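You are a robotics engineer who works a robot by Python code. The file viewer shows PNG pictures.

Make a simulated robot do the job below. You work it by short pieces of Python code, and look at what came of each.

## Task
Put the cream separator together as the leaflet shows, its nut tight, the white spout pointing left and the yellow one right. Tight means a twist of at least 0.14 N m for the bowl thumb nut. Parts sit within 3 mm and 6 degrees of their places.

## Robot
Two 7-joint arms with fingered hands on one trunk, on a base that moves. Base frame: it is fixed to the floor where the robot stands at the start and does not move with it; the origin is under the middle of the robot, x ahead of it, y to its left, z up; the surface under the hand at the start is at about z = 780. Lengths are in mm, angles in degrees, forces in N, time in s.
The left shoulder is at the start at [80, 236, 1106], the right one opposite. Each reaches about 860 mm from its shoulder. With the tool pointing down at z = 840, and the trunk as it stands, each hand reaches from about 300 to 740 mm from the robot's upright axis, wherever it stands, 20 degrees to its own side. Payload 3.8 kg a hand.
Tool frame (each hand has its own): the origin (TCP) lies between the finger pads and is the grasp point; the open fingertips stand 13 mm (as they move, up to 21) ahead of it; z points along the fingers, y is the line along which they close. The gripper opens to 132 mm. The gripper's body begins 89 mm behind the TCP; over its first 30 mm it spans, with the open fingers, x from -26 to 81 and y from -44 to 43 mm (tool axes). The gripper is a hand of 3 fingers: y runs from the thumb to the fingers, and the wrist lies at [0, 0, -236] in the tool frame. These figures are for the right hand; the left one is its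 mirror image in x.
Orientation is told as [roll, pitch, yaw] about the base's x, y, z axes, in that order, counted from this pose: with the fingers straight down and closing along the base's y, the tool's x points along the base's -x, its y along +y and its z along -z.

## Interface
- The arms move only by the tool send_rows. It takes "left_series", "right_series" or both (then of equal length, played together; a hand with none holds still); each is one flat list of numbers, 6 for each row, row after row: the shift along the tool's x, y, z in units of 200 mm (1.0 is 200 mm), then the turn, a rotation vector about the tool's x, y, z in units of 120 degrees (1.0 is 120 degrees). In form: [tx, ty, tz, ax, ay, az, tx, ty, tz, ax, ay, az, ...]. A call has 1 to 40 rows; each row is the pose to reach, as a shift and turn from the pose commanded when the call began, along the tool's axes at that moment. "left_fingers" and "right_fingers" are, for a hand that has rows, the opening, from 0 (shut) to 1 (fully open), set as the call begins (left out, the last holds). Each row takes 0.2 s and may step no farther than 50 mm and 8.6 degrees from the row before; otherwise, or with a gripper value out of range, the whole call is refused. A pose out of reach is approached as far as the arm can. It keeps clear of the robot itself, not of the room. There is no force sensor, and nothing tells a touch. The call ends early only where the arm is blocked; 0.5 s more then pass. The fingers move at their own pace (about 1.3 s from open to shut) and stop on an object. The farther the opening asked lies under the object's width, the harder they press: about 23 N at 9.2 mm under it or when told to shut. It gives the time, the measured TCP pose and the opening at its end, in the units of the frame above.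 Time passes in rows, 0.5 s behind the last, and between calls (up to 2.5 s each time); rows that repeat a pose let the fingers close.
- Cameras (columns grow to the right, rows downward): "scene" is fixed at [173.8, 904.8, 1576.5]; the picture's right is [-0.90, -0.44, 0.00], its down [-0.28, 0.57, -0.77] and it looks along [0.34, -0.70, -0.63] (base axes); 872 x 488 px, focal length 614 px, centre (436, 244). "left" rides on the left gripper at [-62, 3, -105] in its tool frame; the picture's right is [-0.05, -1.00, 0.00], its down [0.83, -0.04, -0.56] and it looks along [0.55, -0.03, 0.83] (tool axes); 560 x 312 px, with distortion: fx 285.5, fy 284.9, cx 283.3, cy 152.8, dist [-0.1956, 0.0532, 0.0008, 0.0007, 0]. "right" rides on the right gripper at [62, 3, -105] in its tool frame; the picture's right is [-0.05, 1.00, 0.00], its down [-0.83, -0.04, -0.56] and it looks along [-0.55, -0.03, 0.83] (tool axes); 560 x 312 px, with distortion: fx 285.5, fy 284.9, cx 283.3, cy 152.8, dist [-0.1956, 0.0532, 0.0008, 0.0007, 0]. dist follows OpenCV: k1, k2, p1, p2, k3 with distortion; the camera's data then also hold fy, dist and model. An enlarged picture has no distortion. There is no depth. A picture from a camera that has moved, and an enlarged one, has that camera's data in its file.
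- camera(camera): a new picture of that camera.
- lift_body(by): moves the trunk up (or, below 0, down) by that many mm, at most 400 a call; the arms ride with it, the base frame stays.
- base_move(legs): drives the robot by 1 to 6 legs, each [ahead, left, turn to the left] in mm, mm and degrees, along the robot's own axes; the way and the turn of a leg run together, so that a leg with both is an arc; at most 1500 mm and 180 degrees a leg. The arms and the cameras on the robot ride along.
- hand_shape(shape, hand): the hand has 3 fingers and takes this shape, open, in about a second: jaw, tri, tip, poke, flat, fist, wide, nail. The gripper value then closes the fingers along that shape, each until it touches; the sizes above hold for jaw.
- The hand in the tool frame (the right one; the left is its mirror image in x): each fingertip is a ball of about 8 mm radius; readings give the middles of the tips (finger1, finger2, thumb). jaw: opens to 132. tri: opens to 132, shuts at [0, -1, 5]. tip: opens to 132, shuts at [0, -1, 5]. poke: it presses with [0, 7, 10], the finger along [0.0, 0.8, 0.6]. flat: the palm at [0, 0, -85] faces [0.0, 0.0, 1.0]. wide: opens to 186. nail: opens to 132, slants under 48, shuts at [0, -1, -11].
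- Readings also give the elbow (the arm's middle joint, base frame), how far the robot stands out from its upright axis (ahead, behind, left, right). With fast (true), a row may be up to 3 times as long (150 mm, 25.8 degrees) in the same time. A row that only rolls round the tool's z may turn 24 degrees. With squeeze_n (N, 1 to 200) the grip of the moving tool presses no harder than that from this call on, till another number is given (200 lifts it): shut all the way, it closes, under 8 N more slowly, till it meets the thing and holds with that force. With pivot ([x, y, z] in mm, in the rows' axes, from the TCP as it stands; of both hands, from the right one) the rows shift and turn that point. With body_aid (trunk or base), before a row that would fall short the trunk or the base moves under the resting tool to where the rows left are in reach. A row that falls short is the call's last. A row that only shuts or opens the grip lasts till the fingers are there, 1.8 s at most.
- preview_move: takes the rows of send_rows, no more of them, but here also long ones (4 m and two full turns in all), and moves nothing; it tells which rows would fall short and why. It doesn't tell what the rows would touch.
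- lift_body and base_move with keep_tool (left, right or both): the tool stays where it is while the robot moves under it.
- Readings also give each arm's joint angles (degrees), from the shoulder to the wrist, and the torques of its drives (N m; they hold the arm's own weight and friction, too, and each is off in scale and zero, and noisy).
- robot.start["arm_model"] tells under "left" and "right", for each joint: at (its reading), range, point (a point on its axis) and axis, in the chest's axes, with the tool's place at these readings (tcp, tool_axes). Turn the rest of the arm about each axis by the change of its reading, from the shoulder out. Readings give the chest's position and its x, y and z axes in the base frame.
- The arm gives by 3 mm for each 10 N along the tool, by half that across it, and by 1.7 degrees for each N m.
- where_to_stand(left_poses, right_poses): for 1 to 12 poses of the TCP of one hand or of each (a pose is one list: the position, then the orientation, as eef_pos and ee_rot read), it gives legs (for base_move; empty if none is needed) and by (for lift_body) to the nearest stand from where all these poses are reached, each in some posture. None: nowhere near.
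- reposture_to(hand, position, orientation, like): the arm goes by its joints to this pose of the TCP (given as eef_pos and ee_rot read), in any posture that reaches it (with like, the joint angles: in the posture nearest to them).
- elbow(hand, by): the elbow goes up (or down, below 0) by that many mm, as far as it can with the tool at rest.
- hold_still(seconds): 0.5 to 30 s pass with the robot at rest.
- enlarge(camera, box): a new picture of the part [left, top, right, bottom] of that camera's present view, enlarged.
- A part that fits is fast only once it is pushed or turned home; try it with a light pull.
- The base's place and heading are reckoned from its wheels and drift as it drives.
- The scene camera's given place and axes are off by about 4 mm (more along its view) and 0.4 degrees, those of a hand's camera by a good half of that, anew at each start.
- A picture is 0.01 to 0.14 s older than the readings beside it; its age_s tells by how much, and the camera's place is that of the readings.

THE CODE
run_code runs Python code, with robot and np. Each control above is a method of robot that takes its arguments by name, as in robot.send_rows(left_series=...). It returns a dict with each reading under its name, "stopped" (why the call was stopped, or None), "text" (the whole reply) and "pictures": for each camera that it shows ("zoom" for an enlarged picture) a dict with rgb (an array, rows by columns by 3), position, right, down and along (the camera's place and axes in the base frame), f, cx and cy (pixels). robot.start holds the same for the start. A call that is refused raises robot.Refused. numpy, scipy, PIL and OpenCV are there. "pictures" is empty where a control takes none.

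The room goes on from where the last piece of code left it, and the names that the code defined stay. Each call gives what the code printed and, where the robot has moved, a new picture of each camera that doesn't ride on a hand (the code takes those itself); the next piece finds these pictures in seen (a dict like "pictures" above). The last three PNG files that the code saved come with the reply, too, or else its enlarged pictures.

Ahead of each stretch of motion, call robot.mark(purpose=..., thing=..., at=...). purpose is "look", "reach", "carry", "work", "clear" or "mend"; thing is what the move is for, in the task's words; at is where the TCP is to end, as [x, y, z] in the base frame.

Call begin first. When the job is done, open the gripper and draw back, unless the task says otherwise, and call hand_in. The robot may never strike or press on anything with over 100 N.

Request:
begin()

```text
The code runs in /workdir/runs/start0.
clock: 0.0
left_eef_pos: [344.7, 140.3, 987.4]
left_ee_rot: [0.0, 0.0, 0.0]
left_gripper_width: 132.0
left_shape: jaw
left_fingertips: [[-12.2, 74.4, 5.2], [11.5, 74.4, 5.0], [0.0, -75.1, 4.3]]
left_joint angles: [102.4, 64.0, -46.4, 132.3, -71.0, 105.2, 4.7]
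left_joint torques: [11.71, 2.95, 7.36, -1.48, 0.06, -0.06, -0.07]
left_elbow: [339.4, 426.6, 1134.6]
right_eef_pos: [347.6, -133.8, 1166.4]
right_ee_rot: [0.1, 0.1, -0.1]
right_gripper_width: 131.9
right_shape: jaw
right_fingertips: [[11.2, 74.3, 4.8], [-12.4, 74.0, 5.3], [0.5, -75.2, 3.9]]
right_joint angles: [131.8, 64.7, -51.4, 109.8, 128.9, -115.2, -0.8]
right_joint torques: [12.45, 2.18, 4.84, -3.36, 0.1, 0.09, 0.02]
right_elbow: [320.0, -396.2, 1259.7]
trunk travel left (down, up): [-400.0, 82.0]
robot x, y, heading: [-0.7, -2.0, 0.2]
stands out: [432.0, 280.0, 497.0, 466.0]
chest position: [33.8, -0.2, 1100.0]
chest axes: [[0.9148, 0.0, -0.4039], [0.0, 1.0, 0.0], [0.4039, 0.0, 0.9148]]
at 0 s; pictures: scene
```

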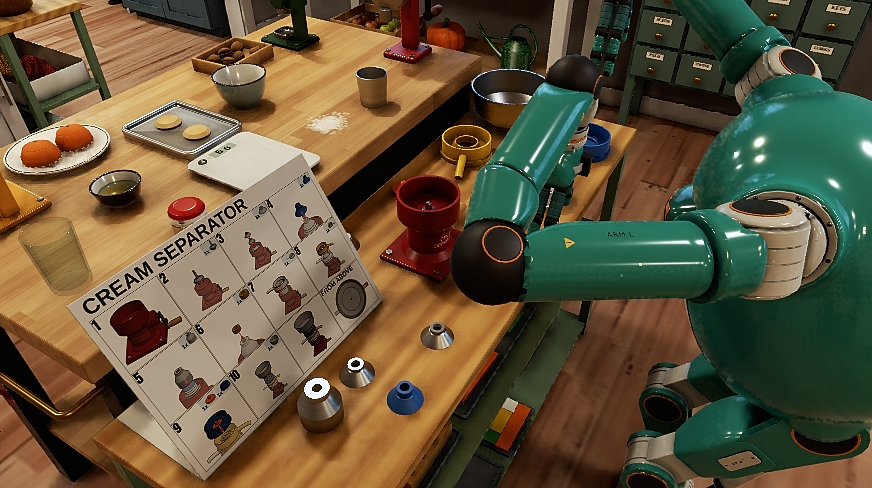

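```python
from PIL import Image
import os
def save(p,name,scale=1):
    im=Image.fromarray(p['rgb'] if isinstance(p,dict) else p)
    if scale!=1: im=im.resize((int(im.width*scale),int(im.height*scale)),Image.LANCZOS)
    im.save(name)
print(robot.start.keys())
print(robot.start['arm_model'])
r=robot.enlarge(camera='scene',box=[60,140,400,488])
print(r['text'])
save(r['pictures']['zoom'],'leaf.png')
for c in ['left','right']:
    r=robot.camera(camera=c); save(r['pictures'][c],c+'.png',2)
    print({k:v for k,v in r['pictures'][c].items() if k!='rgb'})
```

```text
dict_keys(['stopped', 'text', 'clock', 'left_eef_pos', 'left_ee_rot', 'left_gripper_width', 'left_shape', 'left_fingertips', 'left_joint angles', 'left_joint torques', 'left_elbow', 'right_eef_pos', 'right_ee_rot', 'right_gripper_width', 'right_shape', 'right_fingertips', 'right_joint angles', 'right_joint torques', 'right_elbow', 'trunk travel left (down, up)', 'robot x, y, heading', 'stands out', 'chest position', 'chest axes', 'pictures', 'arm_model'])
{'left': {'at': [102.44, 64.03, -46.44, 132.32, -70.99, 105.16, 4.73], 'range': [[-66.0, 170.0], [-23.0, 147.0], [-147.0, 147.0], [2.0, 144.0], [-164.0, 164.0], [-115.0, 115.0], [-172.0, 172.0]], 'point': [[20.0, 173.9, 0.0], [39.9, 235.6, 23.7], [104.5, 298.8, 58.2], [266.2, 425.3, 156.5], [271.2, 333.9, 196.1], [235.2, 139.3, 238.1], [257.4, 139.3, 187.8]], 'axis': [[0.0, -0.9553, -0.2955], [-0.2154, -0.2886, 0.9329], [-0.668, -0.6533, -0.3563], [0.647, -0.2732, -0.7119], [0.1779, 0.9619, -0.2075], [0.9118, -0.0818, 0.4025], [-0.4038, 0.0002, 0.9148]], 'slides': [False, False, False, False, False, False, False], 'tcp': [330.6, 139.2, 21.9], 'tool_axes': [[-0.9148, -0.0006, -0.4038], [-0.0005, 1.0, -0.0004], [0.4038, -0.0002, -0.9148]]}, 'right': {'at': [131.82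, 64.66, -51.37, 109.83, 128.9, -115.17, -0.84], 'range': [[-66.0, 170.0], [-23.0, 147.0], [-147.0, 147.0], [2.0, 144.0], [-164.0, 164.0], [-115.0, 115.0], [-172.0, 172.0]], 'point': [[20.0, -173.9, 0.0], [35.2, -232.9, 32.5], [83.9, -288.1, 95.2], [198.0, -394.5, 260.9], [197.0, -316.7, 323.2], [164.9, -133.7, 403.4], [187.1, -133.6, 353.1]], 'axis': [[0.0, -0.9553, 0.2955], [0.6667, -0.2202, -0.712], [0.5038, -0.5708, 0.6484], [-0.8637, -0.3218, 0.3879], [-0.1589, 0.9043, 0.3963], [0.9146, -0.0164, 0.404], [0.4041, 0.0016, -0.9147]], 'slides': [False, False, False, False, False, False, False], 'tcp': [260.4, -133.4, 187.3], 'tool_axes': [[-0.9147, 0.0018, -0.4041], [0.001, 1.0, 0.0022], [0.4041, 0.0016, -0.9147]]}}
1.40 times; it has an f, cx and cy of its own
{'position': array([ 407.2,  143.7, 1092.7]), 'right': array([ 5.320e-02, -9.986e-01,  1.000e-04]), 'down': array([-0.83  , -0.0442,  0.556 ]), 'along': array([-0.5552, -0.0297, -0.8312]), 'f': 285.5, 'cx': 283.3, 'cy': 152.8, 'fy': 284.9, 'dist': array([-0.1956,  0.0532,  0.0008,  0.0007,  0.    ]), 'model': 'radial', 'age_s': 0.041}
{'position': array([ 285.9, -131.5, 1271.3]), 'right': array([0.0544, 0.9986, 0.0039]), 'down': array([ 0.8293, -0.0474,  0.5567]), 'along': array([ 0.5561, -0.0271, -0.8307]), 'f': 285.5, 'cx': 283.3, 'cy': 152.8, 'fy': 284.9, 'dist': array([-0.1956,  0.0532,  0.0008,  0.0007,  0.    ]), 'model': 'radial', 'age_s': 0.043}
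at 0 s; pictures: leaf.png, left.png, right.png
```

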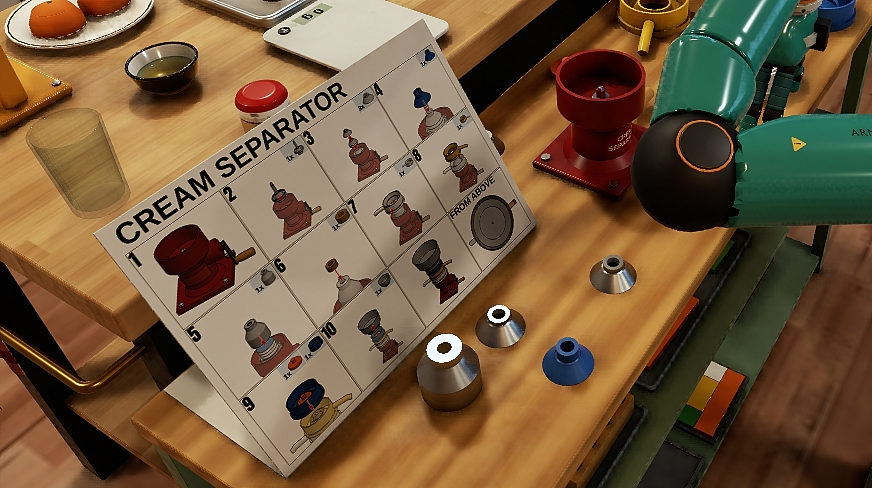

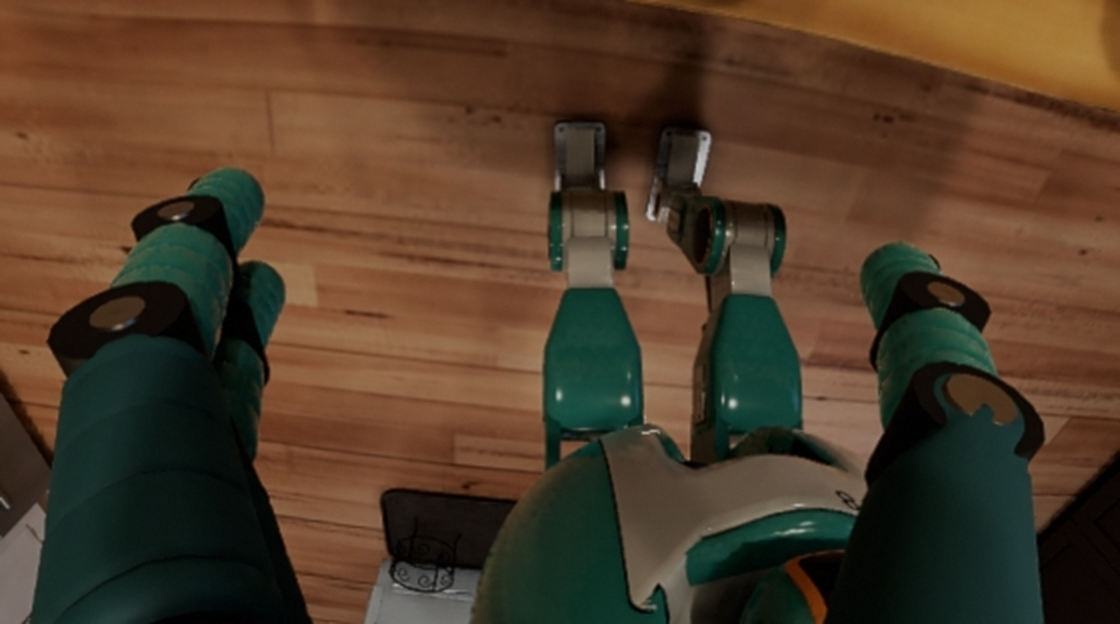

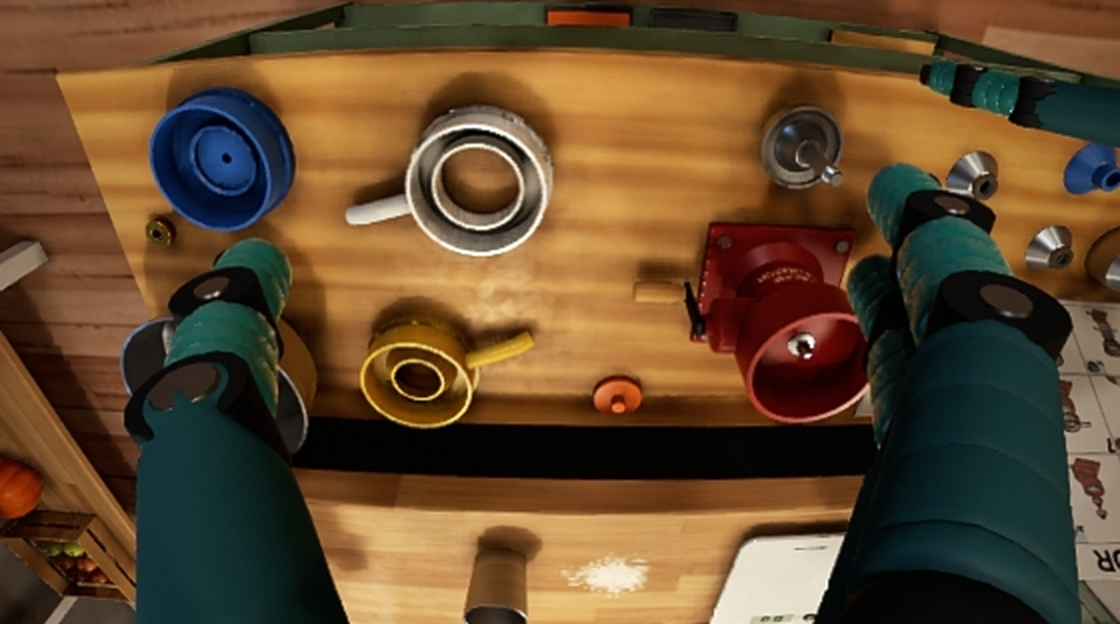

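```python
import cv2
S0=robot.start['pictures']['scene']
print({k:v for k,v in S0.items() if k!='rgb'})
def zoom(cam,box):
    return robot.enlarge(camera=cam,box=[int(b) for b in box])['pictures']['zoom']
z=zoom('scene',[80,280,225,361]);print({k:v for k,v in z.items() if k!='rgb'},z['rgb'].shape)
# mosaic 6x
def mosaic(cam,P,x0,y0,x1,y1,sc=6):
    H,W=P['rgb'].shape[:2]
    w,h=W//sc,H//sc
    out=np.zeros(((y1-y0)*sc,(x1-x0)*sc,3),np.uint8)
    for yy in range(y0,y1,h-4):
        for xx in range(x0,x1,w-4):
            xa=min(xx,W-w);ya=min(yy,H-h)
            z=zoom(cam,[xa,ya,xa+w,ya+h])
            s=z['f']/P['f']
            # zoom px -> mosaic px
            a=sc/s
            M=np.array([[a,0,-a*z['cx']+(P['cx']-x0)*sc],[0,a,-a*z['cy']+(P['cy']-y0)*sc]])
            wp=cv2.warpAffine(z['rgb'],M,(out.shape[1],out.shape[0]))
            m=cv2.warpAffine(np.full(z['rgb'].shape[:2],255,np.uint8),M,(out.shape[1],out.shape[0]))==255
            out[m]=wp[m]
    return out
mo=mosaic('scene',S0,60,145,390,488)
save(mo,'mosaic.png')
print(mo.shape)
```

```text
{'position': array([ 173.8,  904.8, 1576.5]), 'right': array([-0.9002, -0.4356,  0.    ]), 'down': array([-0.2757,  0.5698, -0.7741]), 'along': array([ 0.3372, -0.6968, -0.633 ]), 'f': 614.3, 'cx': 436.0, 'cy': 244.0, 'age_s': 0.104}
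{'position': array([ 173.8,  904.8, 1576.5]), 'right': array([-0.9002, -0.4356,  0.    ]), 'down': array([-0.2757,  0.5698, -0.7741]), 'along': array([ 0.3372, -0.6968, -0.633 ]), 'f': 3694.1, 'cx': 2140.9, 'cy': -216.1, 'age_s': 0.104} (488, 872, 3)
(2058, 1980, 3)
at 0 s; pictures: none, as the robot has not moved
```

```python
src=np.array([[66,306],[301,152],[381,301],[205,479]],float)
src=(src-[60,145])*6
Hm=cv2.getPerspectiveTransform(src.astype(np.float32),np.array([[0,0],[2400,0],[2400,1800],[0,1800]],np.float32))
rect=cv2.warpPerspective(mo,Hm,(2400,1800),flags=cv2.INTER_CUBIC)
rect=np.clip(rect.astype(float)*1.5,0,255).astype(np.uint8)
save(rect,'rect.png',0.7)
save(rect[200:760],'rect1.png',0.8)
```

```text
at 0 s; pictures: rect.png, rect1.png
```

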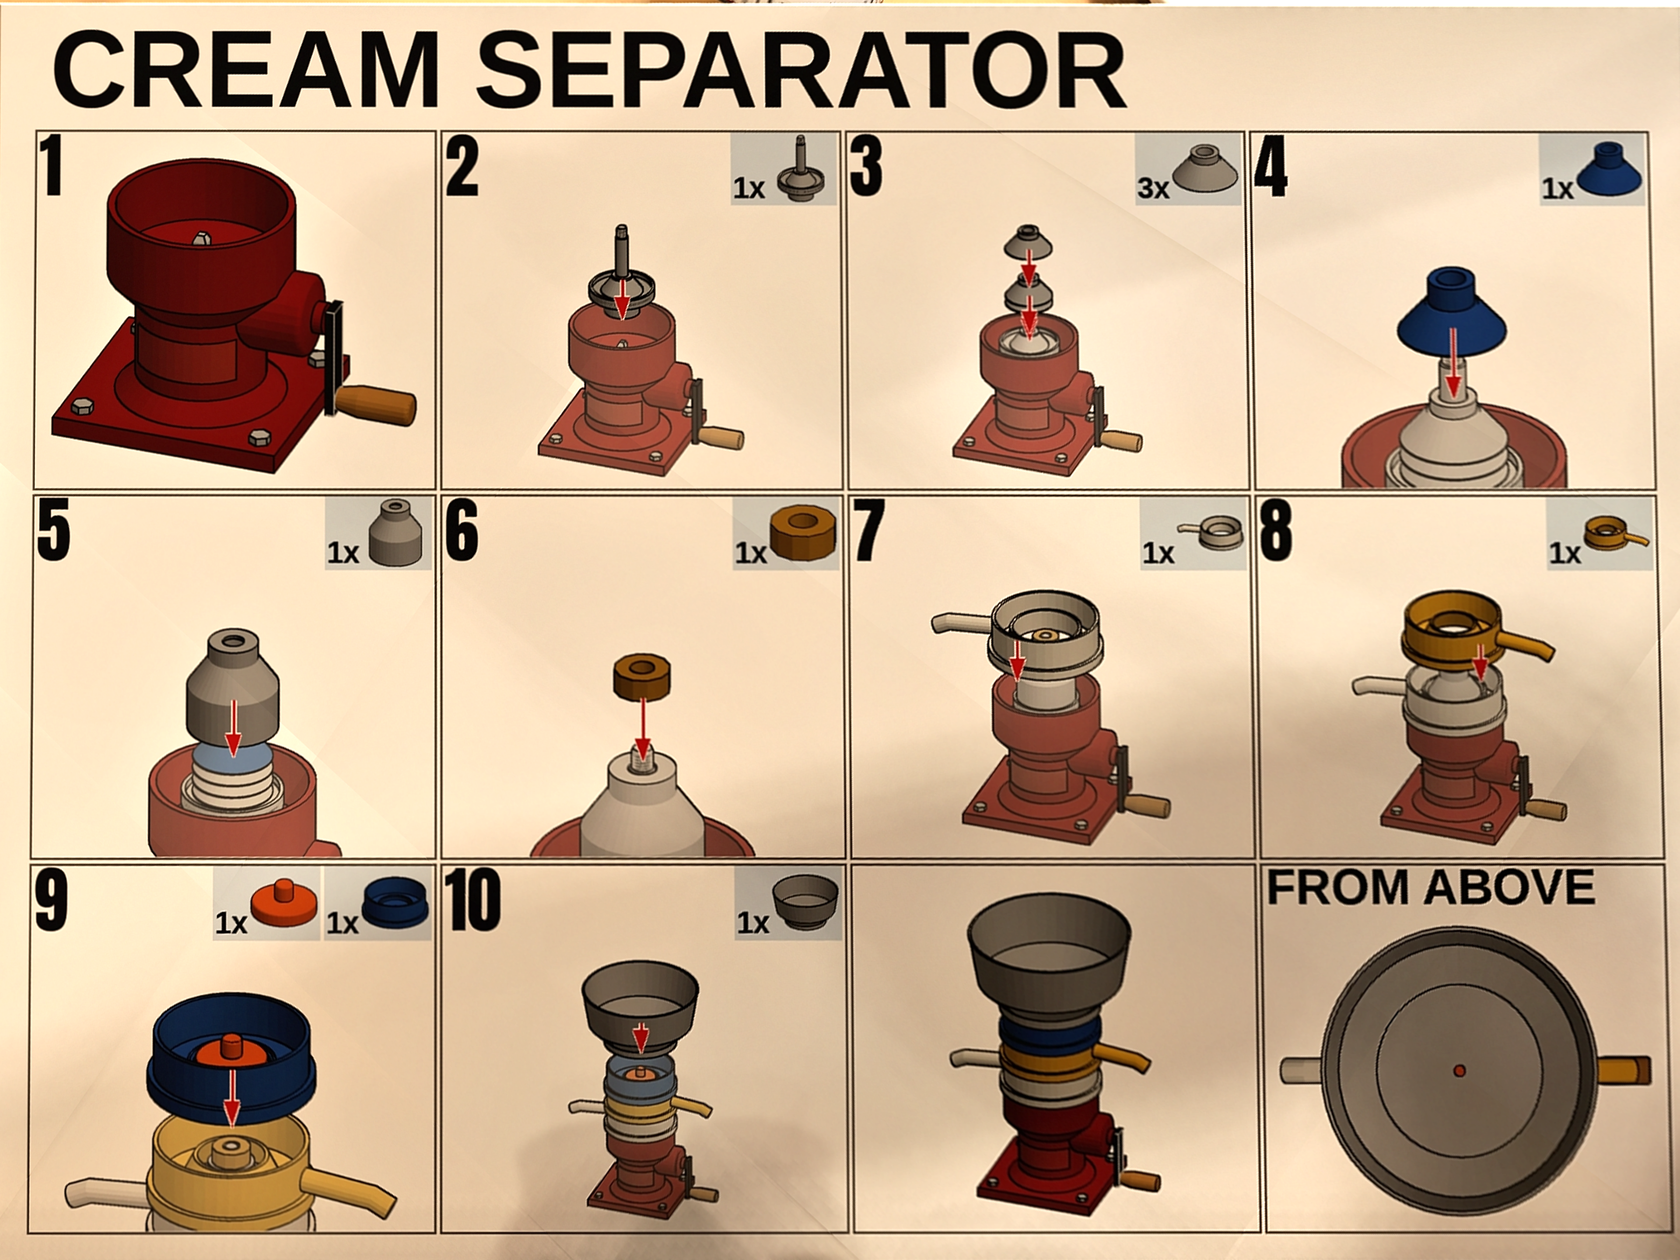

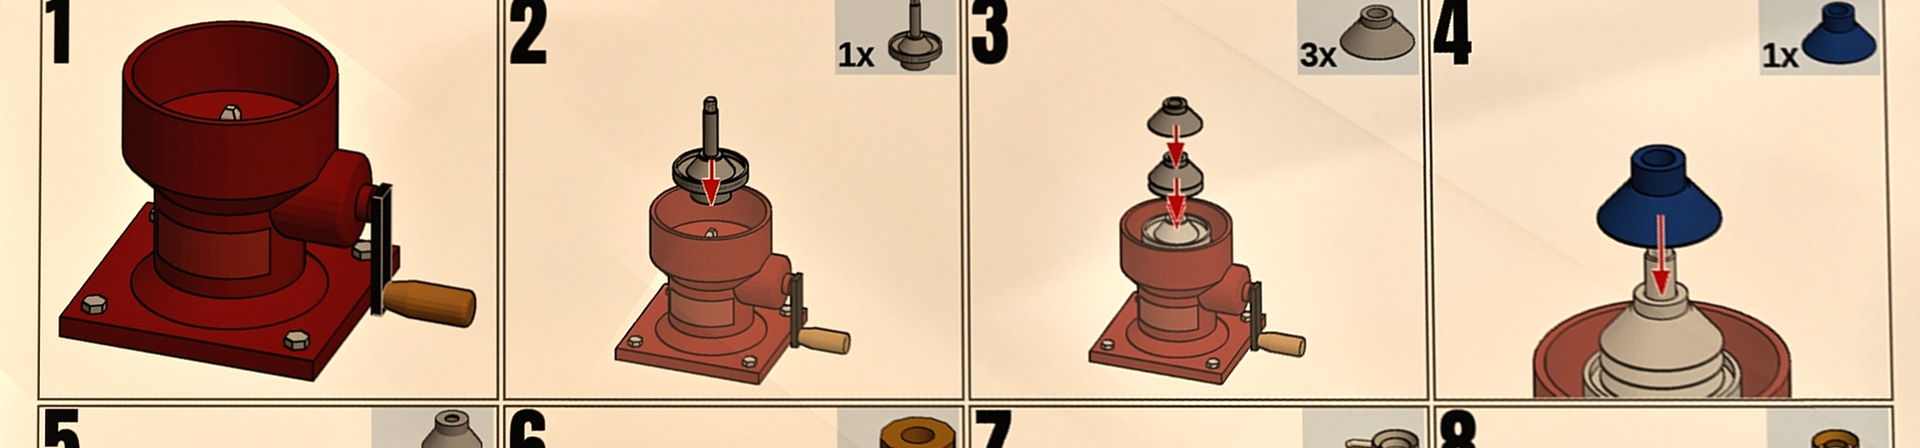

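```python
m1=mosaic('scene',S0,280,160,500,450); save(m1,'m1.png',0.8)
m2=mosaic('scene',S0,420,50,650,240); save(m2,'m2.png')
R0=robot.camera(camera='right')['pictures']['right']
z=zoom('right',[0,0,560,312]);print({k:v for k,v in z.items() if k!='rgb'},z['rgb'].shape)
save(z,'r0.png',2)
```

```text
{'position': array([ 285.9, -131.5, 1271.3]), 'right': array([0.0544, 0.9986, 0.0039]), 'down': array([ 0.8293, -0.0474,  0.5567]), 'along': array([ 0.5561, -0.0271, -0.8307]), 'f': 233.2, 'cx': 284.0, 'cy': 153.3, 'age_s': 0.043} (312, 560, 3)
at 0 s; pictures: m1.png, m2.png, r0.png
```

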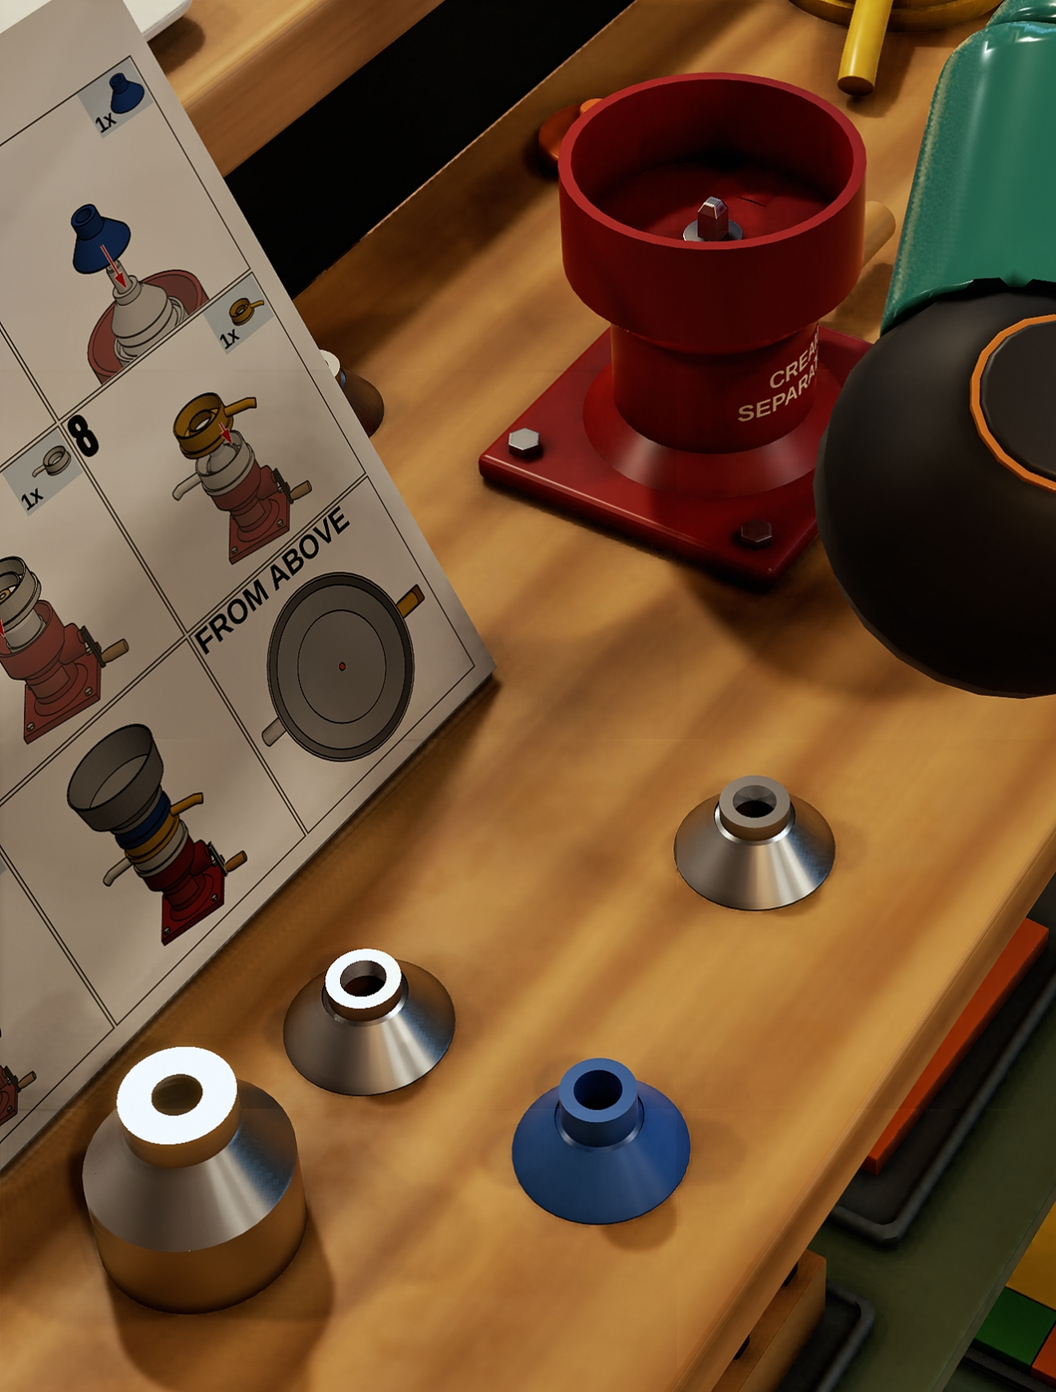

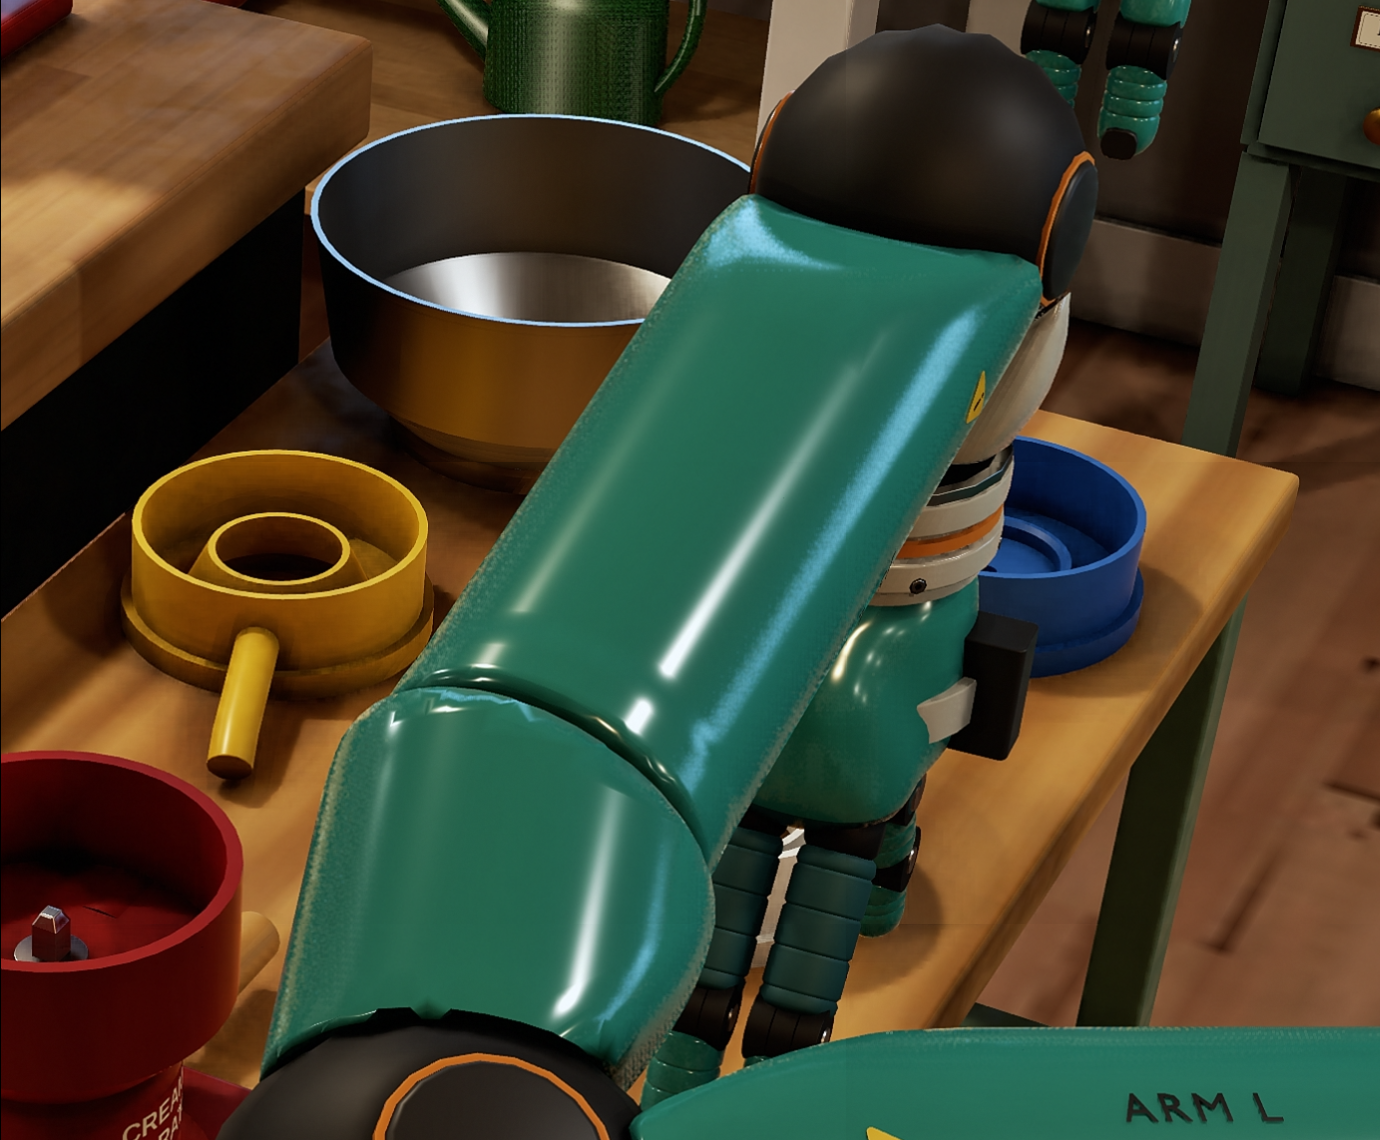

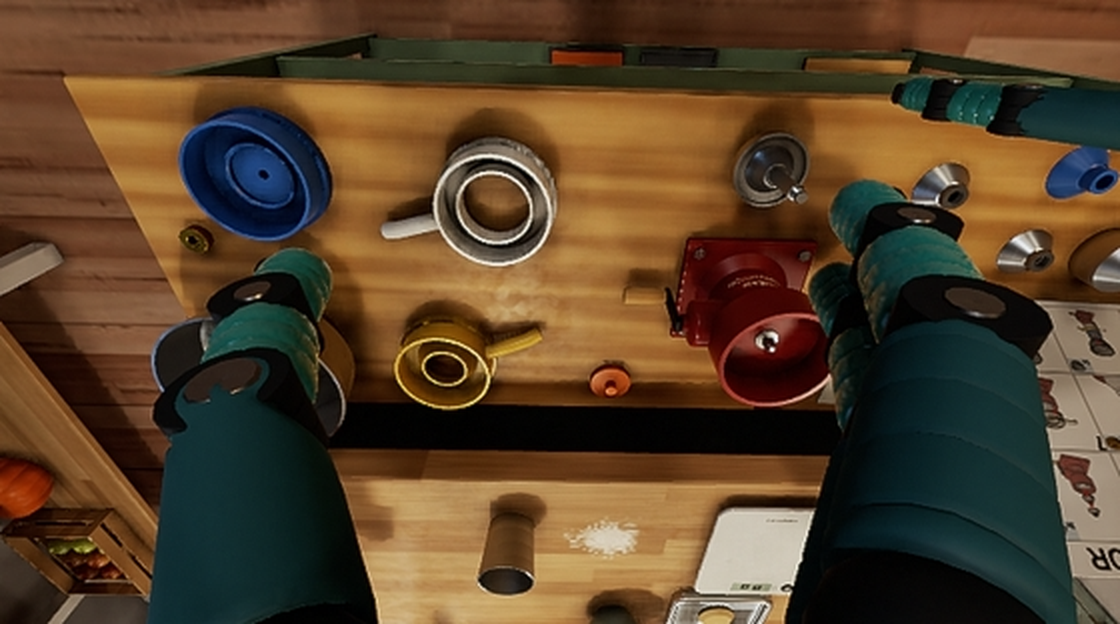

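```python
from scipy.spatial.transform import Rotation as Rot
from scipy.optimize import least_squares
def proj(P,X):
    X=np.atleast_2d(np.asarray(X,float)); d=X-P['position']
    x=d@P['right'];y=d@P['down'];zz=d@P['along']
    x=x/zz;y=y/zz
    if 'dist' in P and P['dist'] is not None:
        k1,k2,p1,p2,k3=P['dist'];r2=x*x+y*y
        g=1+k1*r2+k2*r2**2+k3*r2**3
        x,y=x*g+2*p1*x*y+p2*(r2+2*x*x), y*g+p1*(r2+2*y*y)+2*p2*x*y
    return np.stack([P['cx']+P['f']*x,P['cy']+P.get('fy',P['f'])*y],1)
def ray(P,uv):
    uv=np.atleast_2d(np.asarray(uv,float))
    if 'dist' in P and P['dist'] is not None:
        K=np.array([[P['f'],0,P['cx']],[0,P.get('fy',P['f']),P['cy']],[0,0,1]])
        xy=cv2.undistortPointsIter(uv.reshape(-1,1,2),K,np.array(P['dist']),None,None,(3,50,1e-9)).reshape(-1,2)
    else:
        xy=(uv-[P['cx'],P['cy']])/P['f']
    d=xy[:,:1]*P['right']+xy[:,1:]*P['down']+P['along']
    return d/np.linalg.norm(d,axis=1,keepdims=True)
def onz(P,uv,z):
    d=ray(P,uv); t=(z-P['position'][2])/d[:,2]
    return P['position']+d*t[:,None]
def tri(obs):
    A=np.zeros((3,3));b=np.zeros(3)
    for P,uv in obs:
        d=ray(P,uv)[0];M=np.eye(3)-np.outer(d,d);A+=M;b+=M@P['position']
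    X=np.linalg.solve(A,b)
    res=[np.linalg.norm(np.cross(X-P['position'],ray(P,uv)[0])) for P,uv in obs]
    return X,res
def tile(ims,n=2):
    ims=[i['rgb'] if isinstance(i,dict) else i for i in ims]
    h=max(i.shape[0] for i in ims);w=max(i.shape[1] for i in ims)
    rows=(len(ims)+n-1)//n
    out=np.zeros((rows*h,n*w,3),np.uint8)
    for k,i in enumerate(ims): out[(k//n)*h:(k//n)*h+i.shape[0],(k%n)*w:(k%n)*w+i.shape[1]]=i
    return out
def gam(a,g=0.7):
    a=a['rgb'] if isinstance(a,dict) else a
    return (255*(a/255.)**g).astype(np.uint8)
def zc(cam,c,w=None):
    W,H=(872,488) if cam=='scene' else (560,312)
    w=w or W/6; h=w*H/W
    x0=min(max(c[0]-w/2,0),W-w);y0=min(max(c[1]-h/2,0),H-h)
    return zoom(cam,[round(x0),round(y0),round(x0+w),round(y0+h)])
Z={}
Z['r_sp']=zc('right',(402,178),110);Z['r_bb']=zc('right',(402,75));Z['r_nut']=zc('right',(80,110));Z['r_fl']=zc('right',(308,195))
Z['r_wh']=zc('right',(225,90),150);Z['r_ye']=zc('right',(222,185),130);Z['r_bl']=zc('right',(110,80),150);Z['r_d']=zc('right',(515,105),130)
save(tile([gam(Z[k]) for k in ['r_sp','r_bb','r_nut','r_fl']]),'a.png',1.5)
save(tile([gam(Z[k]) for k in ['r_wh','r_ye','r_bl','r_d']]),'b.png',1.5)
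Z['s_sp']=zc('scene',(428,205))
save(gam(Z['s_sp'],0.6),'c.png',2)
```

```text
at 0 s; pictures: a.png, b.png, c.png
```

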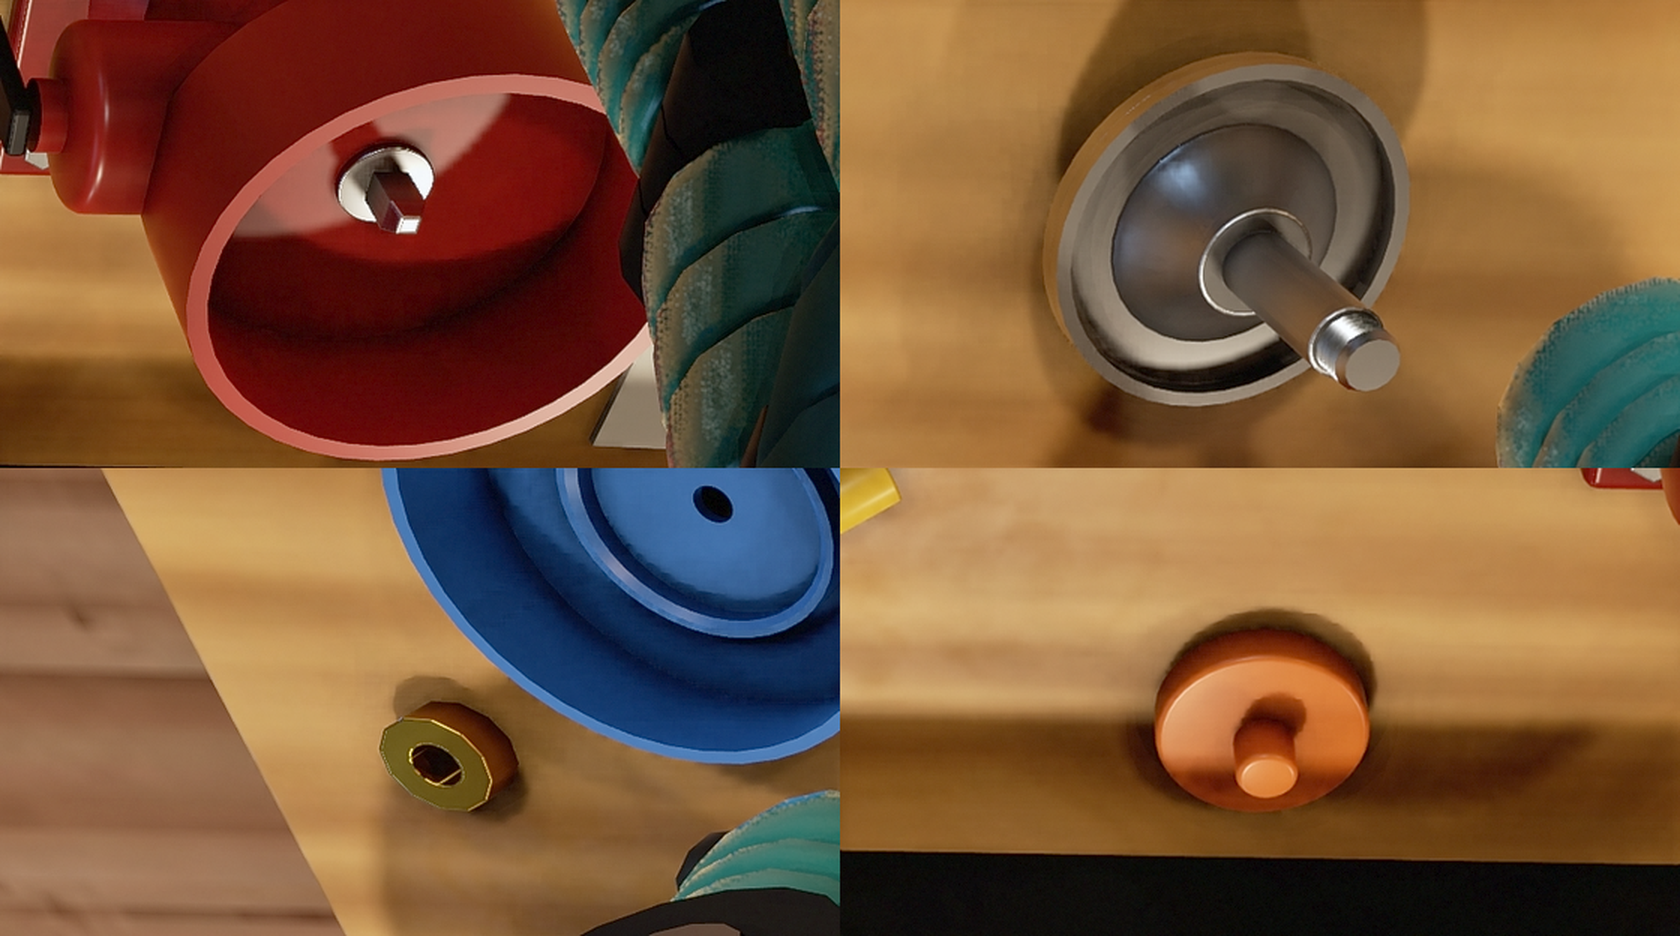

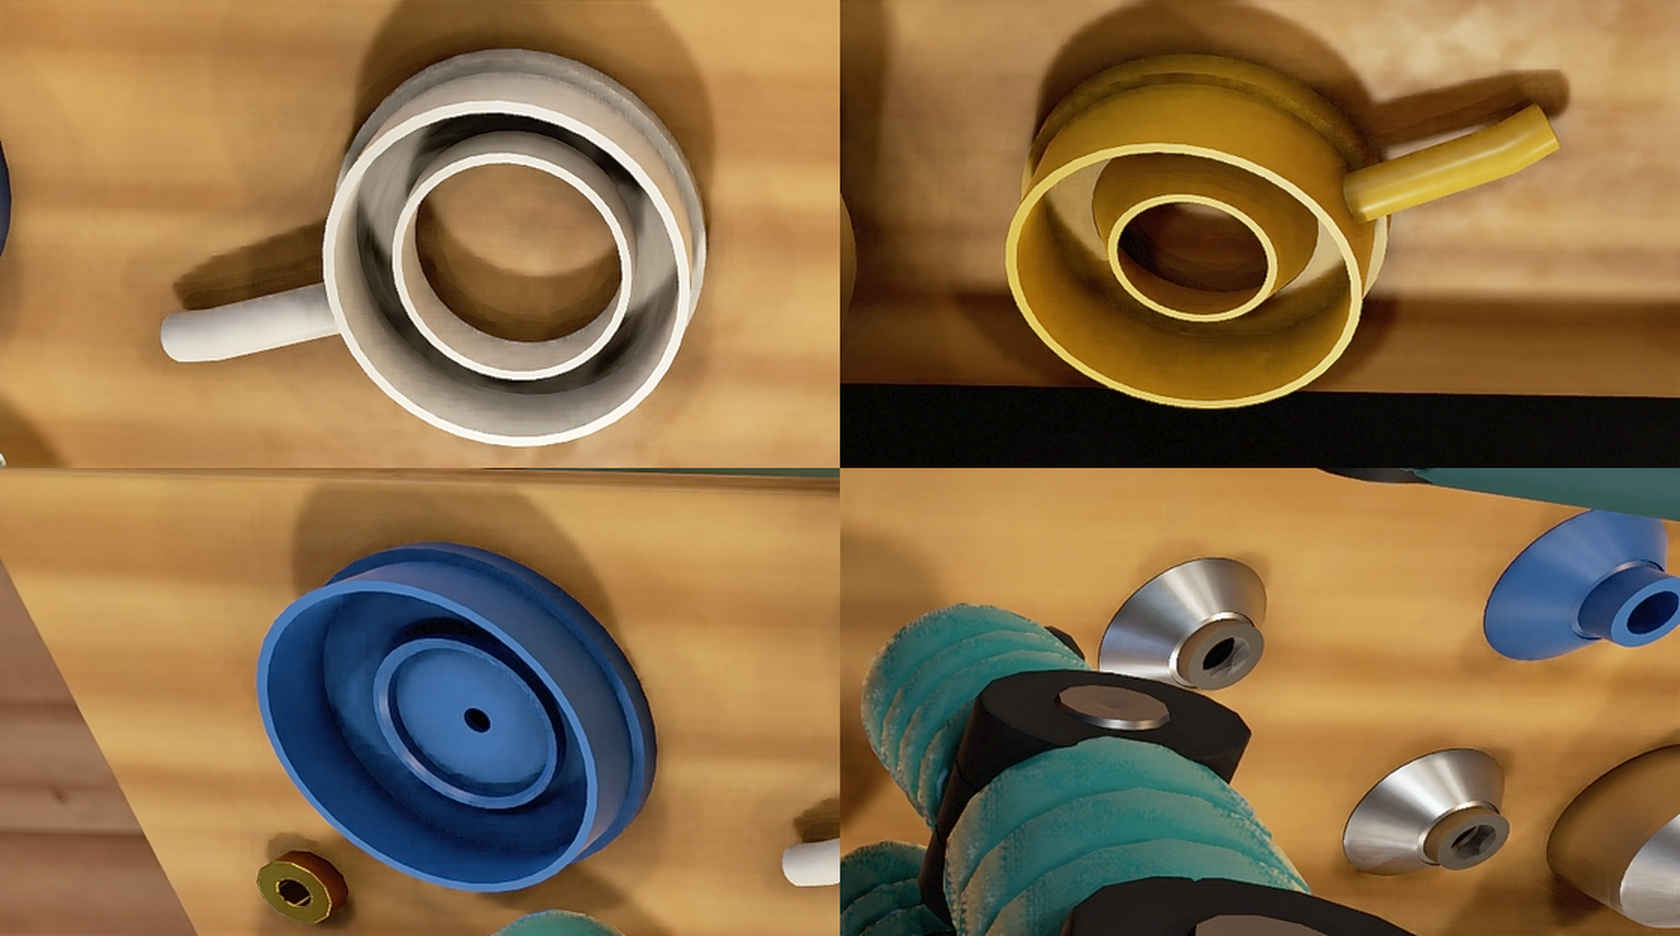

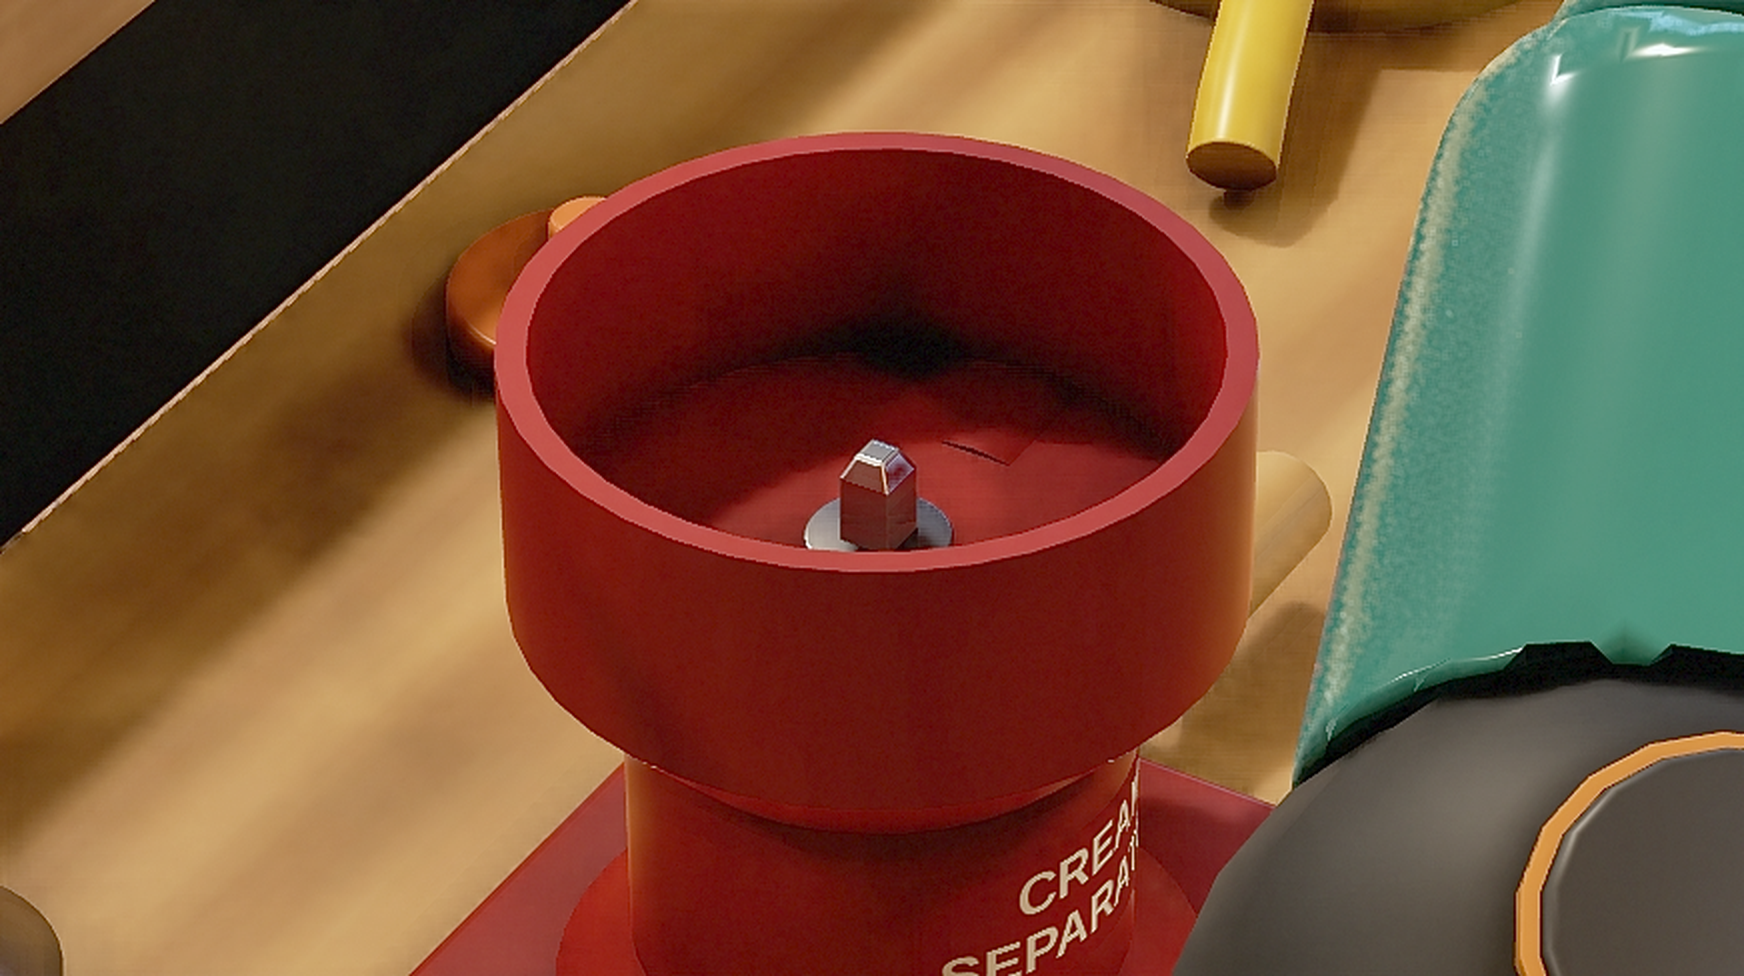

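```python
np.set_printoptions(precision=1,suppress=True,linewidth=160)
def m1p(u,v): return (u/4.8+280,v/4.8+160)
def m2p(u,v): return (u/6+420,v/6+50)
def tp(u,v,s=1.5): return ((u/s)%560,(v/s)%312)
print('spindle',tri([(Z['s_sp'],(439,225.5)),(Z['r_sp'],tp(407,225))]))
print('d1',tri([(S0,m1p(754,801)),(Z['r_d'],tp(1220,653))]))
print('d2',tri([(S0,m1p(363,978)),(Z['r_d'],tp(1473,838))]))
print('bl',tri([(S0,m1p(597,1089)),(Z['r_d'],tp(1653,612))]))
print('ye inner',tri([(S0,m2p(279,547)),(Z['r_ye'],tp(1192,258))]))
print('ye tip',tri([(S0,m2p(231,767)),(Z['r_ye'],tp(1549,127))]))
def fitc(obs,x0,fix={}):
    # obs: list of (P, pts); circle horizontal: x,y,z,r
    free=[i for i in range(4) if i not in fix]
    def full(p):
        q=np.array(x0,float)
        for i in fix:q[i]=fix[i]
        q[free]=p;return q
    def f(p):
        q=full(p);o=[]
        for P,pts in obs:
            X=onz(P,pts,q[2]);o.append(np.linalg.norm(X[:,:2]-q[:2],axis=1)-q[3])
        return np.concatenate(o)
    s=least_squares(f,np.array(x0,float)[free],loss='soft_l1',f_scale=0.3)
    return full(s.x),np.sqrt(np.mean(s.fun**2))
def T(pts,s=1.5): return np.array([tp(u,v,s) for u,v in pts])
red_s=np.array([(496,355),(878,131),(1258,345),(878,571),(600,202),(1150,195),(600,506),(1150,507)])/2
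red_r=T([(187,320),(510,74),(370,460),(600,85),(250,175),(560,418),(230,415)])
print('red rim',fitc([(Z['s_sp'],red_s),(Z['r_sp'],red_r)],[550,80,920,55]))
ye_s=np.array([m2p(*p) for p in [(132,522),(280,450),(428,522),(280,599)]])
ye_r=T([(1006,255),(1160,143),(1363,295),(1215,408)])
print('ye rim',fitc([(S0,ye_s),(Z['r_ye'],ye_r)],[600,-230,830,55]))
d1s=np.array([m1p(*p) for p in [(674,848),(755,910),(835,848),(690,815),(820,815)]])
d1r=T([(1099,655),(1215,558),(1266,595),(1140,590)])
print('d1 foot',fitc([(S0,d1s),(Z['r_d'],d1r)],[400,230,780,25]))
d1s=np.array([m1p(*p) for p in [(283,1032),(365,1095),(455,1020),(310,978),(430,975)]])
d1r=T([(1343,840),(1460,748),(1504,785),(1390,874)])
print('d2 foot',fitc([(S0,d1s),(Z['r_d'],d1r)],[400,230,780,25]))
```

```text
spindle (array([597.2,  59.7, 904.4]), [np.float64(1.6864460716755598), np.float64(1.6864460716757539)])
d1 (array([482.7, 259.2, 808.8]), [np.float64(1.6130422924699888), np.float64(1.6130422924699448)])
d2 (array([564.7, 388.2, 809.8]), [np.float64(1.3801362239037016), np.float64(1.3801362239037511)])
bl (array([471.9, 398.1, 816. ]), [np.float64(0.6469355107059023), np.float64(0.6469355107058526)])
ye inner (array([ 676.7, -309.6,  822.5]), [np.float64(3.6579411455191657), np.float64(3.657941145519183)])
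ye tip (array([ 642.6, -185.7,  800.8]), [np.float64(2.1596186155505768), np.float64(2.159618615550595)])
red rim (array([596. ,  60. , 926.1,  60. ]), np.float64(1.6313188706057296))
ye rim (array([ 678.3, -308.5,  837. ,   59.5]), np.float64(4.182948611248694))
d1 foot (array([ 691. ,  263.6, 1501.9,  757.6]), np.float64(4.9231482260952335))
d2 foot (array([ 583.9,  271.9, 1280. ,  511.9]), np.float64(5.173944276092107))
at 0 s; pictures: none, as the robot has not moved
```

```python
from scipy.ndimage import map_coordinates, gaussian_filter
def circ(c,a=None,n=90):
    if a is None: a=np.linspace(0,2*np.pi,n,endpoint=False)
    return np.stack([c[0]+c[3]*np.cos(a),c[1]+c[3]*np.sin(a),np.full_like(a,c[2])],1)
def edges(P,c,w=4,n=120,arc=None,minG=4):
    a=np.linspace(0,2*np.pi,n,endpoint=False) if arc is None else np.radians(np.linspace(arc[0],arc[1],n))
    p=proj(P,circ(c,a));t=proj(P,circ(c,a+1e-3))-p;t/=np.linalg.norm(t,axis=1,keepdims=True)
    nn=np.stack([t[:,1],-t[:,0]],1)
    im=gaussian_filter(P['rgb'].astype(float),(0.8,0.8,0));H,W=im.shape[:2]
    s=np.arange(-w,w+0.01,0.25);out=[]
    for pi,ni in zip(p,nn):
        q=pi+s[:,None]*ni
        if q.min()<2 or q[:,0].max()>W-2 or q[:,1].max()>H-2: continue
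        v=np.stack([map_coordinates(im[...,k],[q[:,1]-0.5,q[:,0]-0.5],order=1) for k in range(3)],1)
        g=np.linalg.norm(np.gradient(v,0.25,axis=0),axis=1);g=gaussian_filter(g,1.5)
        k=g.argmax()
        if 0<k<len(s)-1 and g[k]>minG: out.append(q[k])
    return np.array(out)
def refine(P,pts,z,w=3,arc=None,r=None):
    X=onz(P,pts,z);m=X.mean(0)
    fix={2:z}
    if r: fix[3]=r
    c,e=fitc([(P,pts)],[m[0],m[1],z,np.linalg.norm(X-m,axis=1).mean()],fix)
    for ww in (w,min(w,2)):
        E=edges(P,c,ww,arc=arc)
        c,e=fitc([(P,E)],c,fix)
        d=np.abs(np.linalg.norm(onz(P,E,z)[:,:2]-c[:2],axis=1)-c[3]);E=E[d<max(2.5*np.median(d),0.1)]
        c,e=fitc([(P,E)],c,fix)
    return c,e,E
def over(P,cs,pts=None,s=2,g=0.7):
    im=cv2.resize(gam(P,g),None,fx=s,fy=s,interpolation=cv2.INTER_CUBIC)
    for c in cs:
        for p in proj(P,circ(c,n=72)): cv2.circle(im,(int(p[0]*s),int(p[1]*s)),1,(0,255,0),-1)
    if pts is not None:
        for p in pts: cv2.circle(im,(int(p[0]*s),int(p[1]*s)),2,(255,0,255),-1)
    return im
def c1(P,pts,z):
    X=onz(P,pts,z);m=X.mean(0)
    return fitc([(P,pts)],[m[0],m[1],z,np.linalg.norm(X-m,axis=1).mean()],{2:z})
zt=780
print('d1 foot',c1(S0,np.array([m1p(*p) for p in [(674,848),(755,910),(835,848),(690,815),(820,815)]]),zt),c1(Z['r_d'],T([(1099,655),(1215,558),(1266,595),(1140,590)]),zt))
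print('d2 foot',c1(S0,np.array([m1p(*p) for p in [(283,1032),(365,1095),(455,1020),(310,978),(430,975)]]),zt),c1(Z['r_d'],T([(1343,840),(1460,748),(1504,785),(1390,874)]),zt))
print('bl foot',c1(S0,np.array([m1p(*p) for p in [(512,1152),(600,1224),(690,1150),(540,1097)]]),zt))
print('hood foot',c1(S0,np.array([m1p(*p) for p in [(97,1255),(130,1297),(190,1313),(260,1293),(304,1235)]]),zt))
for zz in (845,850,855,860): print('hood top',c1(S0,np.array([m1p(*p) for p in [(117,1100),(183,1047),(237,1090),(172,1145)]]),zz))
print('d1 top',c1(S0,np.array([m1p(*p) for p in [(719,801),(754,775),(790,801),(754,827)]]),807))
print('d3',onz(S0,[m1p(384,408),m1p(372,434),m1p(365,380)],780),onz(S0,[m1p(339,365),m1p(330,350)],807))
print('nut',c1(Z['r_nut'],T([(379,750),(410,718),(470,740),(492,788),(470,810),(410,795)]),792))
print('float',c1(Z['r_fl'],T([(1160,735),(1262,655),(1368,740),(1262,812)]),790))
print('white rim',c1(Z['r_wh'],T([(322,255),(490,100),(691,285),(525,446)]),835))
print('blue rim',c1(Z['r_bl'],T([(256,685),(360,580),(598,780),(485,891)]),825))
print('bb rim',c1(Z['r_bb'],T([(1057,275),(1275,64),(1410,190),(1185,406)]),805))
for zz in (870,880,890,900): print('bb top',onz(Z['r_bb'],T([(1373,365)]),zz))
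for zz in (880,890,900): print('tank',c1(S0,np.array([m2p(*p) for p in [(311,208),(530,114),(745,172),(560,326),(400,295)]]),zz))
print('leaflet',onz(S0,[(205,479),(381,301),(118,417)],780))
```

```text
d1 foot (array([485.8, 255.3, 780. ,  28.9]), np.float64(0.1273110404881057)) (array([485.2, 265.5, 780. ,  29.2]), np.float64(0.09104434297593073))
d2 foot (array([569.1, 384.2, 780. ,  29.2]), np.float64(0.46436314684017)) (array([567.8, 394.2, 780. ,  29.1]), np.float64(0.13116837041037782))
bl foot (array([474.4, 394.3, 780. ,  29.1]), np.float64(0.12660947117870724))
hood foot (array([575.5, 474.5, 780. ,  33.6]), np.float64(0.31063282098300965))
hood top (array([575.2, 475.1, 845. ,  18.2]), np.float64(0.12585792560789058))
hood top (array([572.4, 478. , 850. ,  18.1]), np.float64(0.12499764993571076))
hood top (array([569.7, 480.9, 855. ,  18. ]), np.float64(0.12413737435798887))
hood top (array([567. , 483.9, 860. ,  17.8]), np.float64(0.12327709887259493))
d1 top (array([485.1, 256.9, 807. ,  12.5]), np.float64(0.04286632940143396))
d3 [[736.5  98.6 780. ]
 [732.1 115.6 780. ]
 [753.8  85.8 780. ]] [[749.3 109.8 807. ]
 [758.1 102.8 807. ]]
nut (array([ 493.7, -564.1,  792. ,   14.9]), np.float64(0.21965711967113882))
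float (array([740.1, -95.2, 790. ,  27.6]), np.float64(0.24905423125978646))
white rim (array([ 462.6, -214.2,  835. ,   58.6]), np.float64(0.07591489368128537))
blue rim (array([ 423.5, -452.7,  825. ,   59.7]), np.float64(0.11063588140690561))
bb rim (array([445.7,  66.8, 805. ,  37.6]), np.float64(0.047629827682615))
bb top [[449.2  71.1 870. ]]
bb top [[445.1  66.1 880. ]]
bb top [[441.  61. 890.]]
bb top [[437.  56. 900.]]
tank (array([ 651.7, -534.6,  880. ,  103.3]), np.float64(2.167399622393987))
tank (array([ 644.9, -514. ,  890. ,  101.8]), np.float64(2.1334387002974173))
tank (array([ 638. , -493.3,  900. ,  100.3]), np.float64(2.0994964165327503))
leaflet [[662.6 634.7 780. ]
 [617.  221.2 780. ]
 [852.9 613.9 780. ]]
at 0 s; pictures: none, as the robot has not moved
```

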